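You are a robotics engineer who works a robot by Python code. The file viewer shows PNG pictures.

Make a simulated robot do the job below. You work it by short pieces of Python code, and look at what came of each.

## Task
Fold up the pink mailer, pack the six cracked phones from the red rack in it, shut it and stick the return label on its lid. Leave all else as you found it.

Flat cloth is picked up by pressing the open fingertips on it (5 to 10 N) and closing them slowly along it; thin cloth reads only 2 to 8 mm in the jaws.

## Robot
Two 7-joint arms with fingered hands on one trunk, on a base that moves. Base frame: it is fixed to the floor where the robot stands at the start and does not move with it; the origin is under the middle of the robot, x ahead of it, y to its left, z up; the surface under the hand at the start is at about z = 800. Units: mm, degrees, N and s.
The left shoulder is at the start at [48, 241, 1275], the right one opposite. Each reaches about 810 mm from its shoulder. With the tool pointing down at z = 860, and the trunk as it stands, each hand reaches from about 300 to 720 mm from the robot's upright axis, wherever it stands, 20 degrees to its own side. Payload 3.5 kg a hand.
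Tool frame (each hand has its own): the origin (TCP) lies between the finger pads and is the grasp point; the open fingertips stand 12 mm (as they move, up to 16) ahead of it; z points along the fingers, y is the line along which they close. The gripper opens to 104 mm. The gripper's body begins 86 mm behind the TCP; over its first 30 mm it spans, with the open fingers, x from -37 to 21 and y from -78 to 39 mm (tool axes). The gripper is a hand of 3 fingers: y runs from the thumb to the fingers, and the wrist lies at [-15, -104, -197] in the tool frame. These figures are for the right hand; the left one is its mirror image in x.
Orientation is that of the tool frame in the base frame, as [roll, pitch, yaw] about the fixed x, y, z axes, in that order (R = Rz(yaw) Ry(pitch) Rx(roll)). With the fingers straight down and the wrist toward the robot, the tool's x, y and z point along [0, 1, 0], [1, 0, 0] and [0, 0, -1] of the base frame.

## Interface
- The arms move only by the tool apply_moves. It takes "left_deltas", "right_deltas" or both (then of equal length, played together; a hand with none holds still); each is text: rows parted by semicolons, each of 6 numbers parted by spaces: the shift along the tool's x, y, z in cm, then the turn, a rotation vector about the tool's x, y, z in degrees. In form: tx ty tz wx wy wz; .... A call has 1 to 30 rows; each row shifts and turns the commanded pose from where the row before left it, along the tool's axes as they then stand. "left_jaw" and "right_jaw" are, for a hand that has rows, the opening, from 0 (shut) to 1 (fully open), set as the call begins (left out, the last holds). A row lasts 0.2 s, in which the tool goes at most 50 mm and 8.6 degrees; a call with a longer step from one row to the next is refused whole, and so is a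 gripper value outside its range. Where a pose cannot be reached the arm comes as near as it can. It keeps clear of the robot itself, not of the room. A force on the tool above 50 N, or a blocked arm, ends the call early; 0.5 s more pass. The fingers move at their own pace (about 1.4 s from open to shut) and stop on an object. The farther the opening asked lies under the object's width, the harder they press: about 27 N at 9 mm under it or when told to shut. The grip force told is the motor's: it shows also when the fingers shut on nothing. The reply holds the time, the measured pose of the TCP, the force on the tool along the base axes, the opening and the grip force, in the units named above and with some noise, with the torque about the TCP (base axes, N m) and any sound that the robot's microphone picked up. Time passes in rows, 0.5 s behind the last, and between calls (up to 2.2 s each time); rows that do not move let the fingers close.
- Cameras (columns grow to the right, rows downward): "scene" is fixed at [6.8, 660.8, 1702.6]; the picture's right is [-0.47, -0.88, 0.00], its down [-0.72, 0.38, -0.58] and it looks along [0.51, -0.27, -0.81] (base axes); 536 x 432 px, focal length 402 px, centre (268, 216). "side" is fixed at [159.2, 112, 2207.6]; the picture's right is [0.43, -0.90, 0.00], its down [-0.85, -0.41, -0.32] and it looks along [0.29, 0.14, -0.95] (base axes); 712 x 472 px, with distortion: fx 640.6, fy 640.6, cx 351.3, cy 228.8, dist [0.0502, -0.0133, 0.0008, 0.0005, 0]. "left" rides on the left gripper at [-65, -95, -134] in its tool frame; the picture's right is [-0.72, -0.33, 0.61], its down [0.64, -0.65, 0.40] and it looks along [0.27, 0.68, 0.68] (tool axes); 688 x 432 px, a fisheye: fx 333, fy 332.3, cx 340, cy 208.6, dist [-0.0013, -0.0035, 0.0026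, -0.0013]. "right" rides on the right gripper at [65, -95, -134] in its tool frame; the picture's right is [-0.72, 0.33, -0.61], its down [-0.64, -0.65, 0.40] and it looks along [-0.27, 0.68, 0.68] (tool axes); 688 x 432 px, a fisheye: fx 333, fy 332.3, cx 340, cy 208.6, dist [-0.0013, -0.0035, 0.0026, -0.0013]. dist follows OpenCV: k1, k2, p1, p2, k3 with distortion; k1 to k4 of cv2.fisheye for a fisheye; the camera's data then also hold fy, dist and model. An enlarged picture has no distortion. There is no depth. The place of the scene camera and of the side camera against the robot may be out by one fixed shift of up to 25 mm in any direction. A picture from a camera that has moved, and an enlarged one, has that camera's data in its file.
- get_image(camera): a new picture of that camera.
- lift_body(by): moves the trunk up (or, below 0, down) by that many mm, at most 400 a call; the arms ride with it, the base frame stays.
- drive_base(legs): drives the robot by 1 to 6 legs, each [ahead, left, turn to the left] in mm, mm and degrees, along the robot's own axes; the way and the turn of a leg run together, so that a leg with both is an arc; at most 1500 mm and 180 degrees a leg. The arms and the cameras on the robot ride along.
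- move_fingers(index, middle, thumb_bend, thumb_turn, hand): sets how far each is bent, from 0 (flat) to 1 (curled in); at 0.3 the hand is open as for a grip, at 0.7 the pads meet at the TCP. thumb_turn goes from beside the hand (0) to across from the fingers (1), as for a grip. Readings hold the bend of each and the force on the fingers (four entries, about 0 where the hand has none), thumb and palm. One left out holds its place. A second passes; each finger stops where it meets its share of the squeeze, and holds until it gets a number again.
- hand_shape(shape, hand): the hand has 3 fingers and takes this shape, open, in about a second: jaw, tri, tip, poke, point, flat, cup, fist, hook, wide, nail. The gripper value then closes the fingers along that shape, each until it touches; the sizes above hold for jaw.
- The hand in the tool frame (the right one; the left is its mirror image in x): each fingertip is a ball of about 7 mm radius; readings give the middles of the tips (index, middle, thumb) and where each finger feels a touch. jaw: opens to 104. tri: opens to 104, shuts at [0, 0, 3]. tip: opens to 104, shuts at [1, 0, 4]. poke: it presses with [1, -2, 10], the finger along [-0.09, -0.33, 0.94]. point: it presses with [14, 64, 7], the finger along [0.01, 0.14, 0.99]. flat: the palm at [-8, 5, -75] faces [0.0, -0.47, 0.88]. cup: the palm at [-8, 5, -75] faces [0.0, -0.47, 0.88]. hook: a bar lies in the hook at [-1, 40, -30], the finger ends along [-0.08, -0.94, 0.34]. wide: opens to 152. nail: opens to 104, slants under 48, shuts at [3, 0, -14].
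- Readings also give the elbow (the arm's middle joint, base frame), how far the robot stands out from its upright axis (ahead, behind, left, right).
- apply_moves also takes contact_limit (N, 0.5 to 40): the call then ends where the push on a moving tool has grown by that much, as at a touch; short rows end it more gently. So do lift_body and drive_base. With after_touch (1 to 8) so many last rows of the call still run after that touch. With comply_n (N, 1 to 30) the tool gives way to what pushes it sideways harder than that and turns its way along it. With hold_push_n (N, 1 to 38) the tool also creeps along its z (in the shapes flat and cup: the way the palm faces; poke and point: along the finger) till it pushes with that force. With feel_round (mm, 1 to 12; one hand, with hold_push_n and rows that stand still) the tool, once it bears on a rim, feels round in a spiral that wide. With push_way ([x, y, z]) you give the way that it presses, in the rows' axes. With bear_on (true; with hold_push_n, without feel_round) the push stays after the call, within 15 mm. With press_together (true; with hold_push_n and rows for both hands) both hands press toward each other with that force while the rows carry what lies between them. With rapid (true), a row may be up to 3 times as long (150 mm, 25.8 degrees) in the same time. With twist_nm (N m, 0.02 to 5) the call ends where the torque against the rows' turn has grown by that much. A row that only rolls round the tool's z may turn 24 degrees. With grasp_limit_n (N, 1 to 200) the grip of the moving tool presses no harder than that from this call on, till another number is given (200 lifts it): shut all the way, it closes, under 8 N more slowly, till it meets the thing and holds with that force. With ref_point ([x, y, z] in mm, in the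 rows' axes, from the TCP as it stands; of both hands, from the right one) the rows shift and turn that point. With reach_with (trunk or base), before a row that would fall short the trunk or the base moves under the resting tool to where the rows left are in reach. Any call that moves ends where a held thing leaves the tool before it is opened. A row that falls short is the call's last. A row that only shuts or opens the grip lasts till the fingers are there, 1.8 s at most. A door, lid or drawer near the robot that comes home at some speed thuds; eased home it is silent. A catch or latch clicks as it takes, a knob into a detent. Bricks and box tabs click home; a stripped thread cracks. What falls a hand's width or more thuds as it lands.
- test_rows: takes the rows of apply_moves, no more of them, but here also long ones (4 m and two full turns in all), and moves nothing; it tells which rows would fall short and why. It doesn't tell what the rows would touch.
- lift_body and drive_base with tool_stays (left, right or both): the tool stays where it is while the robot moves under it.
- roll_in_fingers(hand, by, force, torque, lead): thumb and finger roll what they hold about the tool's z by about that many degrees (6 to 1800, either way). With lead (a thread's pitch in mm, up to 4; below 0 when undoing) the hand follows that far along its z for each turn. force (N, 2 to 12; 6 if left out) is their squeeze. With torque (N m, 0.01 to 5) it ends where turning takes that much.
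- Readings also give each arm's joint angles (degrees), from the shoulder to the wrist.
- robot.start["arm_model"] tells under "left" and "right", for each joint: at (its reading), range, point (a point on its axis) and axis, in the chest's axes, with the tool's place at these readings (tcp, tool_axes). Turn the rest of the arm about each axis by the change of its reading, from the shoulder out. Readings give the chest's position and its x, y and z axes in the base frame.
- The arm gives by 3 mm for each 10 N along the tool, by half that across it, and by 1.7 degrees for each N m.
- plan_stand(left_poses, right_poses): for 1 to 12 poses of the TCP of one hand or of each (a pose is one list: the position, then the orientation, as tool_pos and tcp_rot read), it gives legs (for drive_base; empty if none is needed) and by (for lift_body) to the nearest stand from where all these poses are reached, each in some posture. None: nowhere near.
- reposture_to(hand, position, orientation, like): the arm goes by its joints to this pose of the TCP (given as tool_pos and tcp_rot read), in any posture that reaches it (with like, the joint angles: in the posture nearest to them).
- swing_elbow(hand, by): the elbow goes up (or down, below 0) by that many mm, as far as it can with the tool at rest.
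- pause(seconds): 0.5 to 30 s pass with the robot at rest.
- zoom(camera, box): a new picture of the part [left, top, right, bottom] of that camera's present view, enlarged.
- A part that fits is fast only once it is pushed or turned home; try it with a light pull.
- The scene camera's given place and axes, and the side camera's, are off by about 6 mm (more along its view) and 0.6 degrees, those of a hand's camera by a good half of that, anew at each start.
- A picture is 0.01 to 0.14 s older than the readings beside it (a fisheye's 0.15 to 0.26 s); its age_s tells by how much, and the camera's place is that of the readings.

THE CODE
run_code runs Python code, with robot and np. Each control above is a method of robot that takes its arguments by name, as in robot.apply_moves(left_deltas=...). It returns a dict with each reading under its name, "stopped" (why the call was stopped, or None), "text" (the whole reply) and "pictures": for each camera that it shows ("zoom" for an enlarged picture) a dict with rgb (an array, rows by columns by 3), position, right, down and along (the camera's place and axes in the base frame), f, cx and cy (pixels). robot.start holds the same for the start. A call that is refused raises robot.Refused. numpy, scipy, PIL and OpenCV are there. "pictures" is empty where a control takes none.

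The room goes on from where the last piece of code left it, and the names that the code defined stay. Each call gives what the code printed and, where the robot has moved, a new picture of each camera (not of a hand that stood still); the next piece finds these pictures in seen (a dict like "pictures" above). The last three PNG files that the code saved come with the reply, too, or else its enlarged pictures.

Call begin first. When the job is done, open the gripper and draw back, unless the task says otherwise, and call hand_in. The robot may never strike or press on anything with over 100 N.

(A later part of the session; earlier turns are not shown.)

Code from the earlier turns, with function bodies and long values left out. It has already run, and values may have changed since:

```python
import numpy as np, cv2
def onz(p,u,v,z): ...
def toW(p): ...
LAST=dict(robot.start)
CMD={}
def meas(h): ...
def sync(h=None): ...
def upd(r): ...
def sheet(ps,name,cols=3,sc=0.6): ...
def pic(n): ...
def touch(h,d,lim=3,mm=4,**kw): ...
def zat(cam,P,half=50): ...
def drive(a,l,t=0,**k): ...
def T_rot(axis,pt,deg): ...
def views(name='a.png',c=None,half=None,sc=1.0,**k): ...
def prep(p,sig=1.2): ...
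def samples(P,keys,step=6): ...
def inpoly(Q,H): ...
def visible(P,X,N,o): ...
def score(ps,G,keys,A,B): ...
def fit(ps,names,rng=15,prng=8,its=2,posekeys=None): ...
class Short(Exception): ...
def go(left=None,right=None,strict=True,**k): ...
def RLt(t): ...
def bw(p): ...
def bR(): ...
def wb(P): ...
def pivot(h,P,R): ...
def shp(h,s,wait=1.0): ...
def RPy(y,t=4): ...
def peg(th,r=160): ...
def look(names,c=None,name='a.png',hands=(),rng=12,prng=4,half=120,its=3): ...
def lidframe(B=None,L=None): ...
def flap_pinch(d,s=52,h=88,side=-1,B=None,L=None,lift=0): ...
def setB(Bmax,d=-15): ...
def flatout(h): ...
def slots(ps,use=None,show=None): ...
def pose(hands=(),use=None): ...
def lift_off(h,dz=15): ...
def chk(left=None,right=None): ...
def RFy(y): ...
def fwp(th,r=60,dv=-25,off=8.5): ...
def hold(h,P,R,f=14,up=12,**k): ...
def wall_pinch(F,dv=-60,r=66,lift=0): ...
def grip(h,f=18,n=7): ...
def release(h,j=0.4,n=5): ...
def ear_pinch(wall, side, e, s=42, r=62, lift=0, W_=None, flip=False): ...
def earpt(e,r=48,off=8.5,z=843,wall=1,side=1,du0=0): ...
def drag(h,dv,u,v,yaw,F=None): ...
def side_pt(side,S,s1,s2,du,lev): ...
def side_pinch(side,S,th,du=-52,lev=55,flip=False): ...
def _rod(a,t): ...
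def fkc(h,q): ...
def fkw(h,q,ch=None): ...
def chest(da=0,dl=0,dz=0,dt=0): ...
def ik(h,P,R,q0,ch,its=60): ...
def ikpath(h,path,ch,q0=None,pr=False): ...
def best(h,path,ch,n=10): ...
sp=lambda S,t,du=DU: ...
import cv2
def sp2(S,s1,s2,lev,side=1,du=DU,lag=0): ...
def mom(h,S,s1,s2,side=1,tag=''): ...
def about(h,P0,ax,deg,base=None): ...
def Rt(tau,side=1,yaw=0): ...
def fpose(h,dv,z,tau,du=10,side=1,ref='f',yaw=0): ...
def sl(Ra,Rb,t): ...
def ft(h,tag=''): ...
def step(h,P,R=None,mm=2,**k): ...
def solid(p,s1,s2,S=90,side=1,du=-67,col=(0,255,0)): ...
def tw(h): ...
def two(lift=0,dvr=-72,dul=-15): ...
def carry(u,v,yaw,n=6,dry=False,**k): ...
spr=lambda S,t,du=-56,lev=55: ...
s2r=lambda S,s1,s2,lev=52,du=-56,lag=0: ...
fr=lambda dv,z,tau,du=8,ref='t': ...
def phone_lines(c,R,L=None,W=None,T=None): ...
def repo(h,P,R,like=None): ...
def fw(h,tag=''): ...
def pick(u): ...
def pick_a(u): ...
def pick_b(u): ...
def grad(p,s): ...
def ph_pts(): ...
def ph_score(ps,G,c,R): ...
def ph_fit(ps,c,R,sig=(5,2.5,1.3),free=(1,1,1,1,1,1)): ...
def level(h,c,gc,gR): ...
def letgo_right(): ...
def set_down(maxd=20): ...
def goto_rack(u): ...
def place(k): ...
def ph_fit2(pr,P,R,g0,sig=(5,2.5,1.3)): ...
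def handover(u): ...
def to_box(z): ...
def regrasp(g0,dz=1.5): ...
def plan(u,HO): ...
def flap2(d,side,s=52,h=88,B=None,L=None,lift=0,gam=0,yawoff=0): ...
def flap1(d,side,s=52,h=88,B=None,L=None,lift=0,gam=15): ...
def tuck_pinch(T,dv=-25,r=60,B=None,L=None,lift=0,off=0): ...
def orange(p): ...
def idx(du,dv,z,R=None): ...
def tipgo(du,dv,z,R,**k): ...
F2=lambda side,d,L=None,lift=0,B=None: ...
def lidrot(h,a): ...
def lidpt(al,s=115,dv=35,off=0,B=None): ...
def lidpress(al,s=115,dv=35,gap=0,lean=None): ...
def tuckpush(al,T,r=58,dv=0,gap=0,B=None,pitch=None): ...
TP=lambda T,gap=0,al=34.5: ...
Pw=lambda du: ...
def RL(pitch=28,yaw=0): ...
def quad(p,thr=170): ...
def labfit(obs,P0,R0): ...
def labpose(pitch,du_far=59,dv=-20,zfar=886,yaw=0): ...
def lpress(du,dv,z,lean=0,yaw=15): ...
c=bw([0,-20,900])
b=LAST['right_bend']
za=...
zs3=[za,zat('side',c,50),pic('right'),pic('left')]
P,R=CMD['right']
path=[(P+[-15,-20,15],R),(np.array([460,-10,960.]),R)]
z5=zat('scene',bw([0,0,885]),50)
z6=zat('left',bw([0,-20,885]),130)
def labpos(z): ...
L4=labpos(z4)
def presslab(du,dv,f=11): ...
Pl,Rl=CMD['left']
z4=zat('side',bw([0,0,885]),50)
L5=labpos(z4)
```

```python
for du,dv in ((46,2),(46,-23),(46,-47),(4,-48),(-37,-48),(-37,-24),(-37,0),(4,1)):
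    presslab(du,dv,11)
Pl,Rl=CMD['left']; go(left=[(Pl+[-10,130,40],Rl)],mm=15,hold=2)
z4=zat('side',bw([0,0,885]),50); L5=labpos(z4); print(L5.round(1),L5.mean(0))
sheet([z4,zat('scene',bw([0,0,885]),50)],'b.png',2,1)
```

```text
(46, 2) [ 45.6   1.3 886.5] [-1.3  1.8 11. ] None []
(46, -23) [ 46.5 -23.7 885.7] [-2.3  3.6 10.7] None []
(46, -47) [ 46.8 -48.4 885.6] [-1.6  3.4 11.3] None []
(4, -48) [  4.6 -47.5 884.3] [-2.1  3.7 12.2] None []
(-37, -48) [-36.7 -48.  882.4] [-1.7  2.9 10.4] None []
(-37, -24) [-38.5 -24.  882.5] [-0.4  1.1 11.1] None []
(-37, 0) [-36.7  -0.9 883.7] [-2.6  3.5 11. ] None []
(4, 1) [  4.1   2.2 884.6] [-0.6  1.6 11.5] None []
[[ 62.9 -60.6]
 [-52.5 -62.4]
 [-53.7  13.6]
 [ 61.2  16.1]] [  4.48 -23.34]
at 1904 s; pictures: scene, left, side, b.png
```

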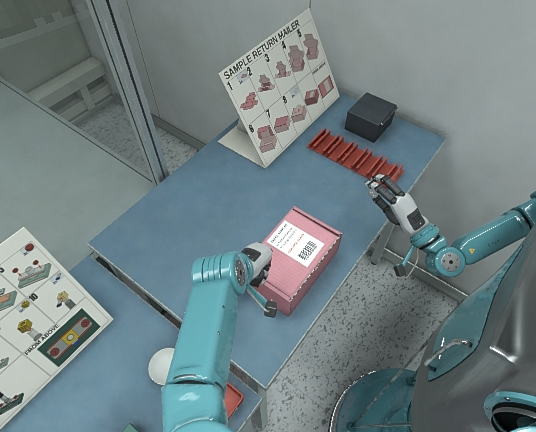

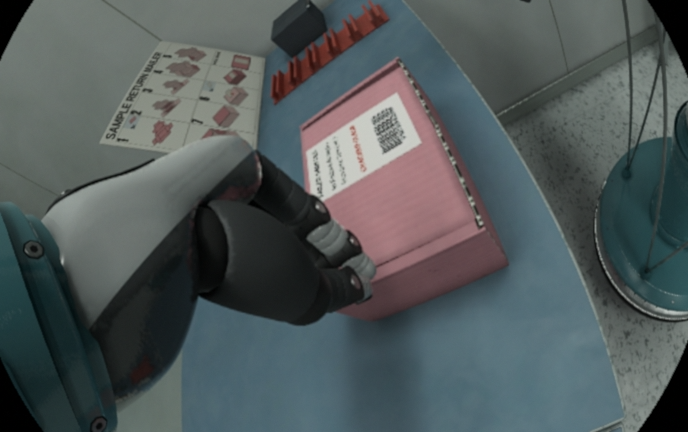

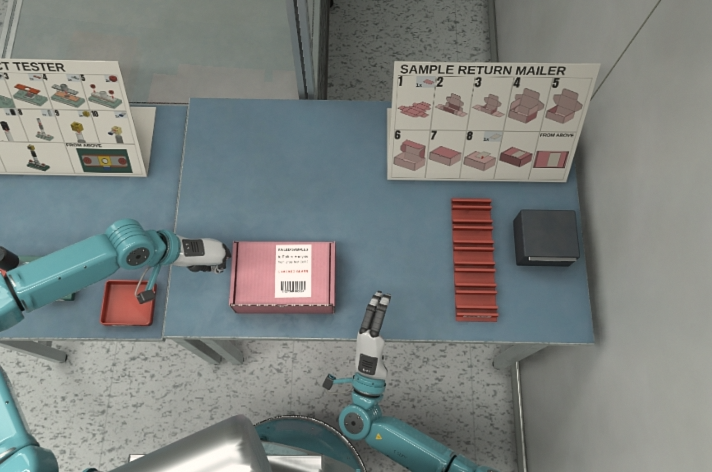

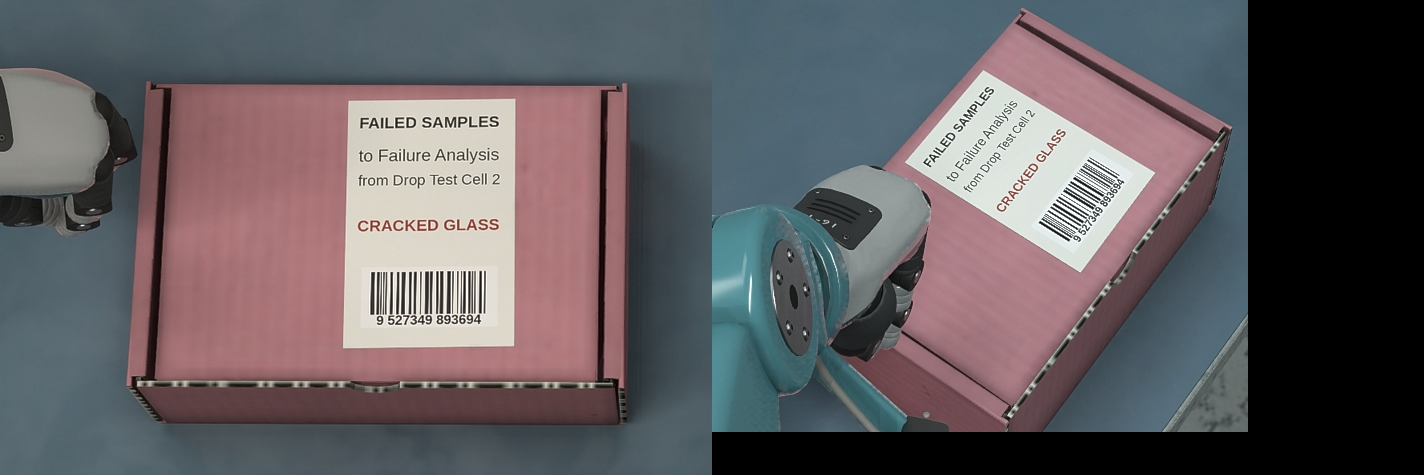

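```python
Pp,Rp=lpress(10,-23,894)
go(left=[(Pp+[0,0,15],Rp),(Pp,Rp)],mm=15,hold=1,quiet=True)
touch('left',[0,0,-14],2,2,quiet=True)
go(left=CMD['left'],hold=6,hold_push_n=4,auto=False,quiet=True); fw('left')
P,R=CMD['left']
for d in (3,6,9,12):
    r=go(left=(np.array([P[0]-d,P[1],CMD['left'][0][2]]),R),mm=1.5,hold=2,hold_push_n=4,auto=False,quiet=True); fw('left',d)
lift_off('left',14)
Pl,Rl=CMD['left']; go(left=[(Pl+[0,150,40],Rl)],mm=15,hold=2)
z4=zat('side',bw([0,0,885]),50); L5=labpos(z4); print(L5.round(1),L5.mean(0))
sheet([z4,zat('scene',bw([0,0,885]),50)],'b.png',2,1)
```

```text
left [551.6 172.3 896.1] F [-1.2  1.   3.8] w 0.0 ff [0.0, 0.0, 0.0, 0.1, 0.0, 0.1] 
3 left [549.3 172.  894.1] F [ 0.2 -0.2  4.1] w 0.0 ff [0.0, 0.0, 0.0, 0.0, 0.0, 0.1] 
6 left [545.6 172.  896.3] F [ 1.5 -0.4  2.9] w 0.0 ff [0.1, 0.0, 0.0, 0.0, 0.0, 0.0] 
9 left [543.3 173.3 894.6] F [1.1 0.5 3.4] w 0.0 ff [0.0, 0.1, 0.0, 0.1, 0.0, 0.0] 
12 left [540.3 171.6 894.2] F [1.9 0.6 3. ] w 0.0 ff [0.0, 0.0, 0.0, 0.1, 0.0, 0.0] 
[[ 62.9 -60.2]
 [-52.5 -62.4]
 [-53.7  13.6]
 [ 61.6  15.6]] [  4.6  -23.34]
at 1925 s; pictures: scene, left, side, b.png
```

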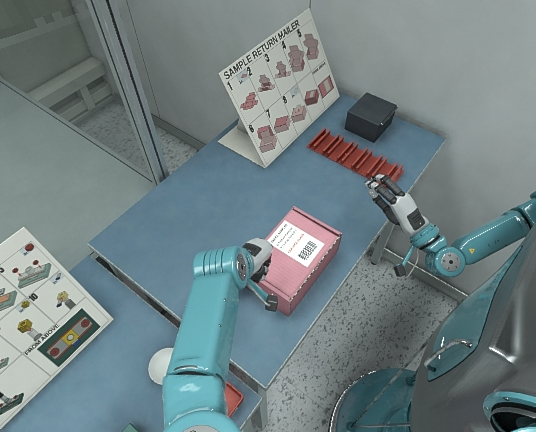

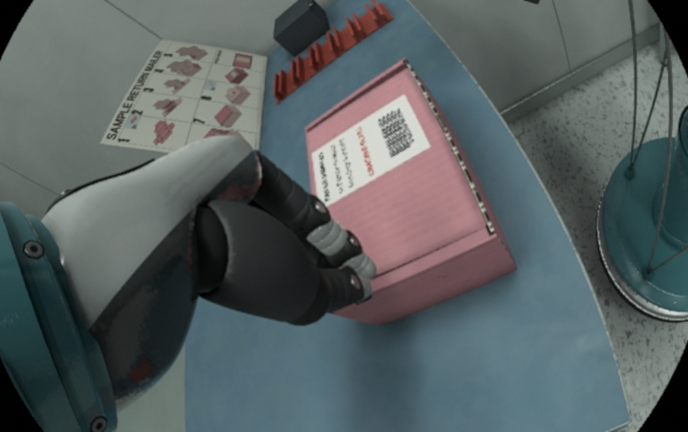

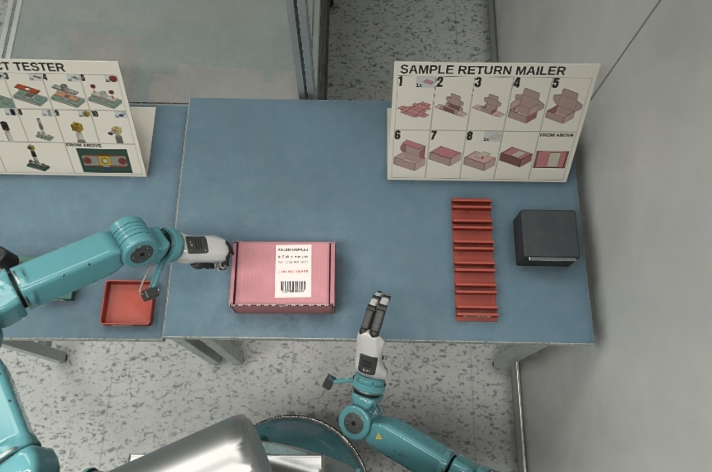

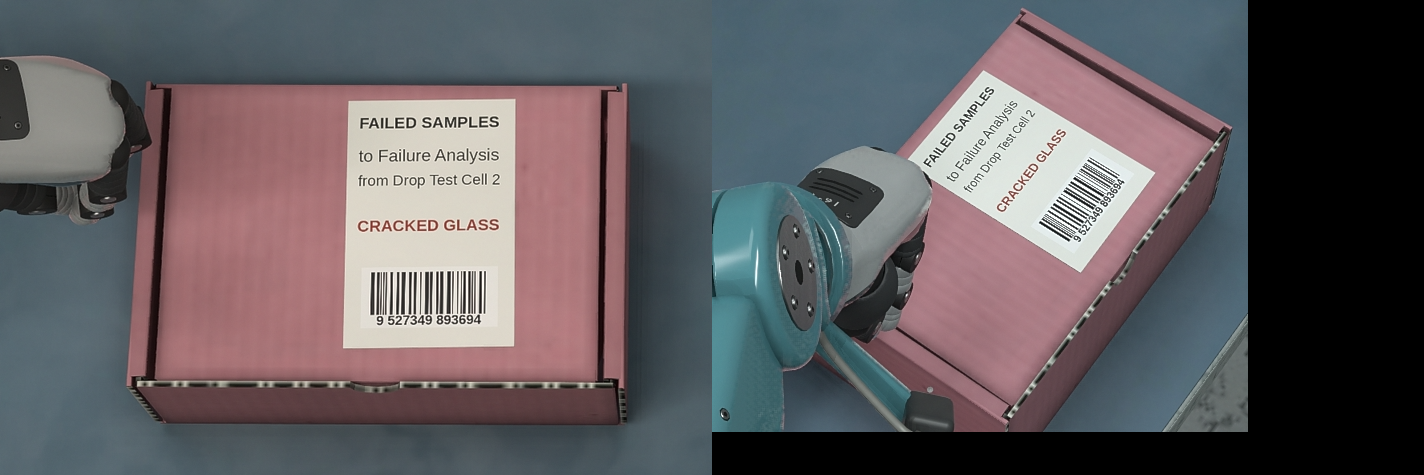

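```python
sync(); Pl,Rl=CMD['left']; Pr,Rr=CMD['right']
L=[(np.array([520,390,1040.]),Rl)]; R_=[(np.array([480,-50,1030.]),Rr)]
chk(left=L,right=R_); go(left=L,right=R_)
go(left=CMD['left'],right=CMD['right'],left_jaw=1.0,right_jaw=1.0,hold=8)
drive(-150,0)
zA=zat('side',bw([0,0,885]),50)
r=upd(robot.pause(seconds=25))
zB=zat('side',bw([0,0,885]),50); zC=zat('scene',bw([0,0,860]),50)
print(np.abs(cv2.blur(np.asarray(zA['rgb']).astype(np.float32),(5,5))-cv2.blur(np.asarray(zB['rgb']).astype(np.float32),(5,5))).max())
print(meas('left')[0],meas('right')[0],LAST['left_gripper_width'],LAST['right_gripper_width'])
sheet([zB,zC],'b.png',2,1.2)
s0=robot.start['pictures']
sheet([s0['side']['rgb'],pic('side')['rgb'],s0['scene']['rgb'],pic('scene')['rgb']],'a.png',2,1)
```

```text
base [-98.34 223.46] -0.1 None
1.7599945
[ 371.09  390.67 1039.5 ] [ 330.96  -49.49 1030.1 ] 103.7 96.4
at 1962 s; pictures: scene, right, left, side, b.png, a.png
```

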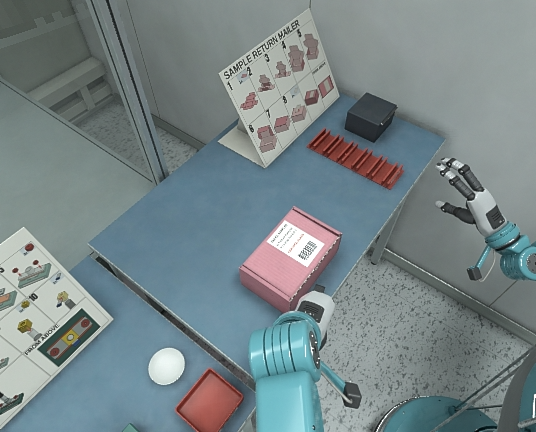

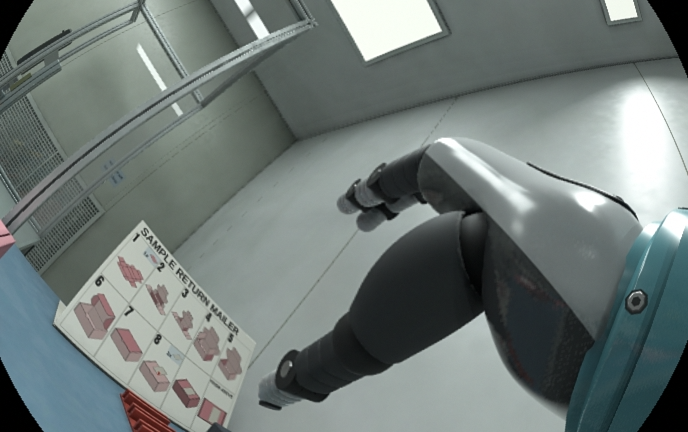

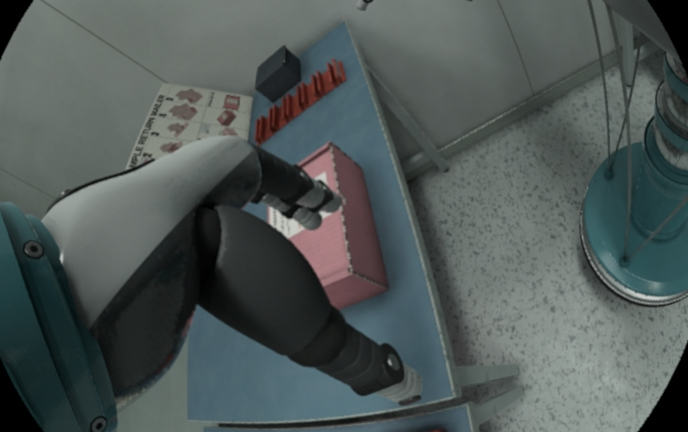

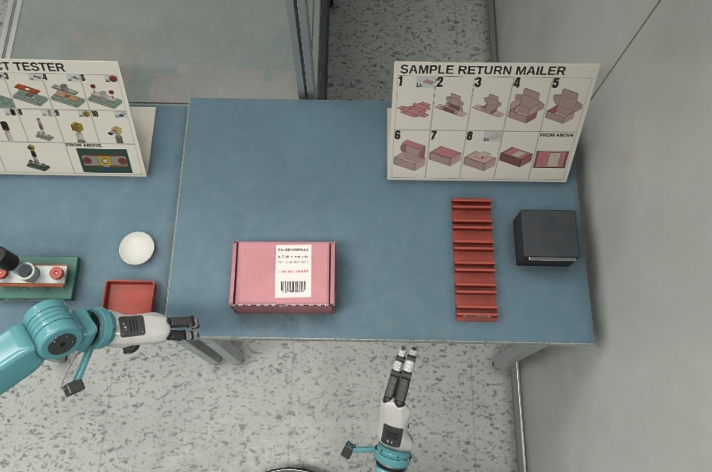

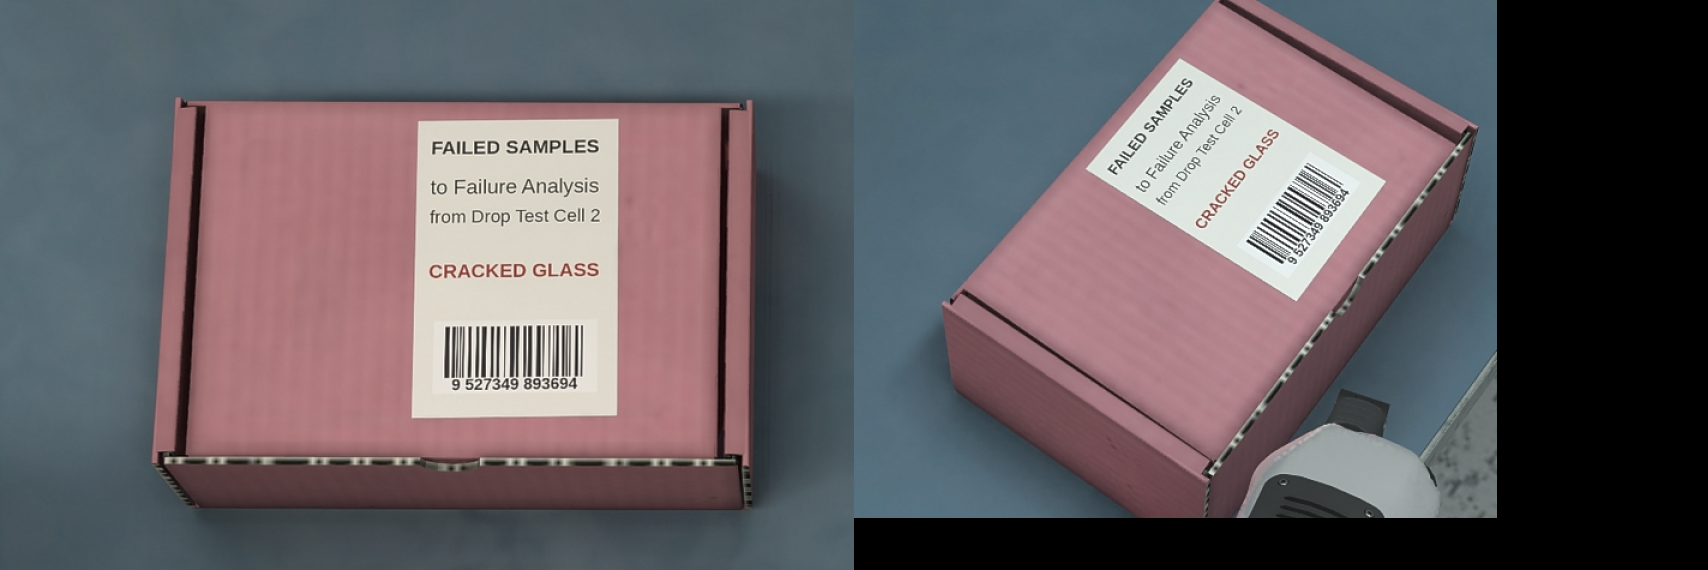

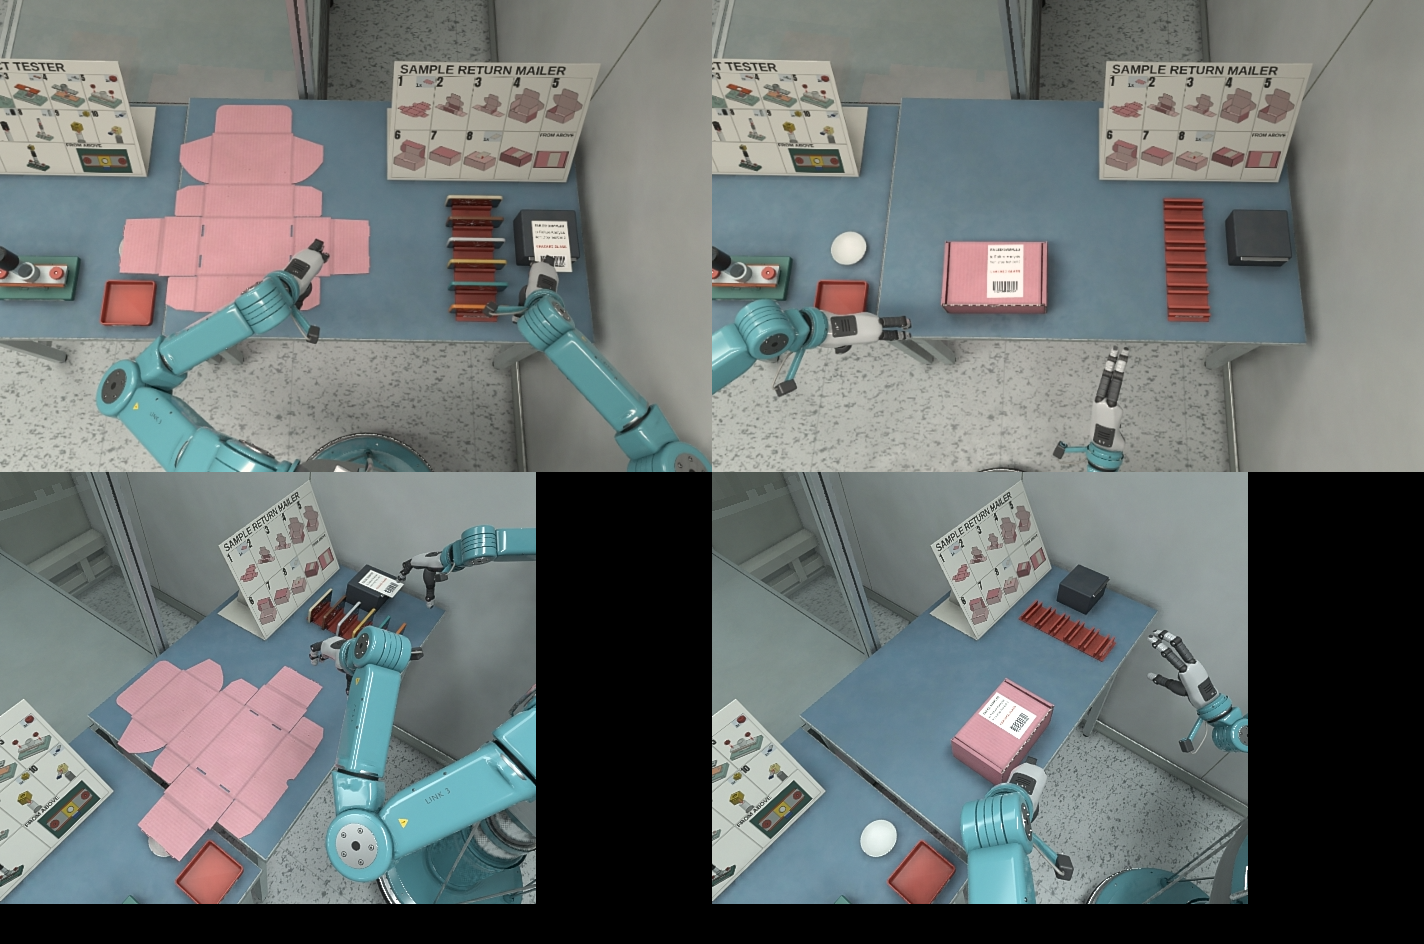

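Request:
hand_in()

```text
Handed in.
```

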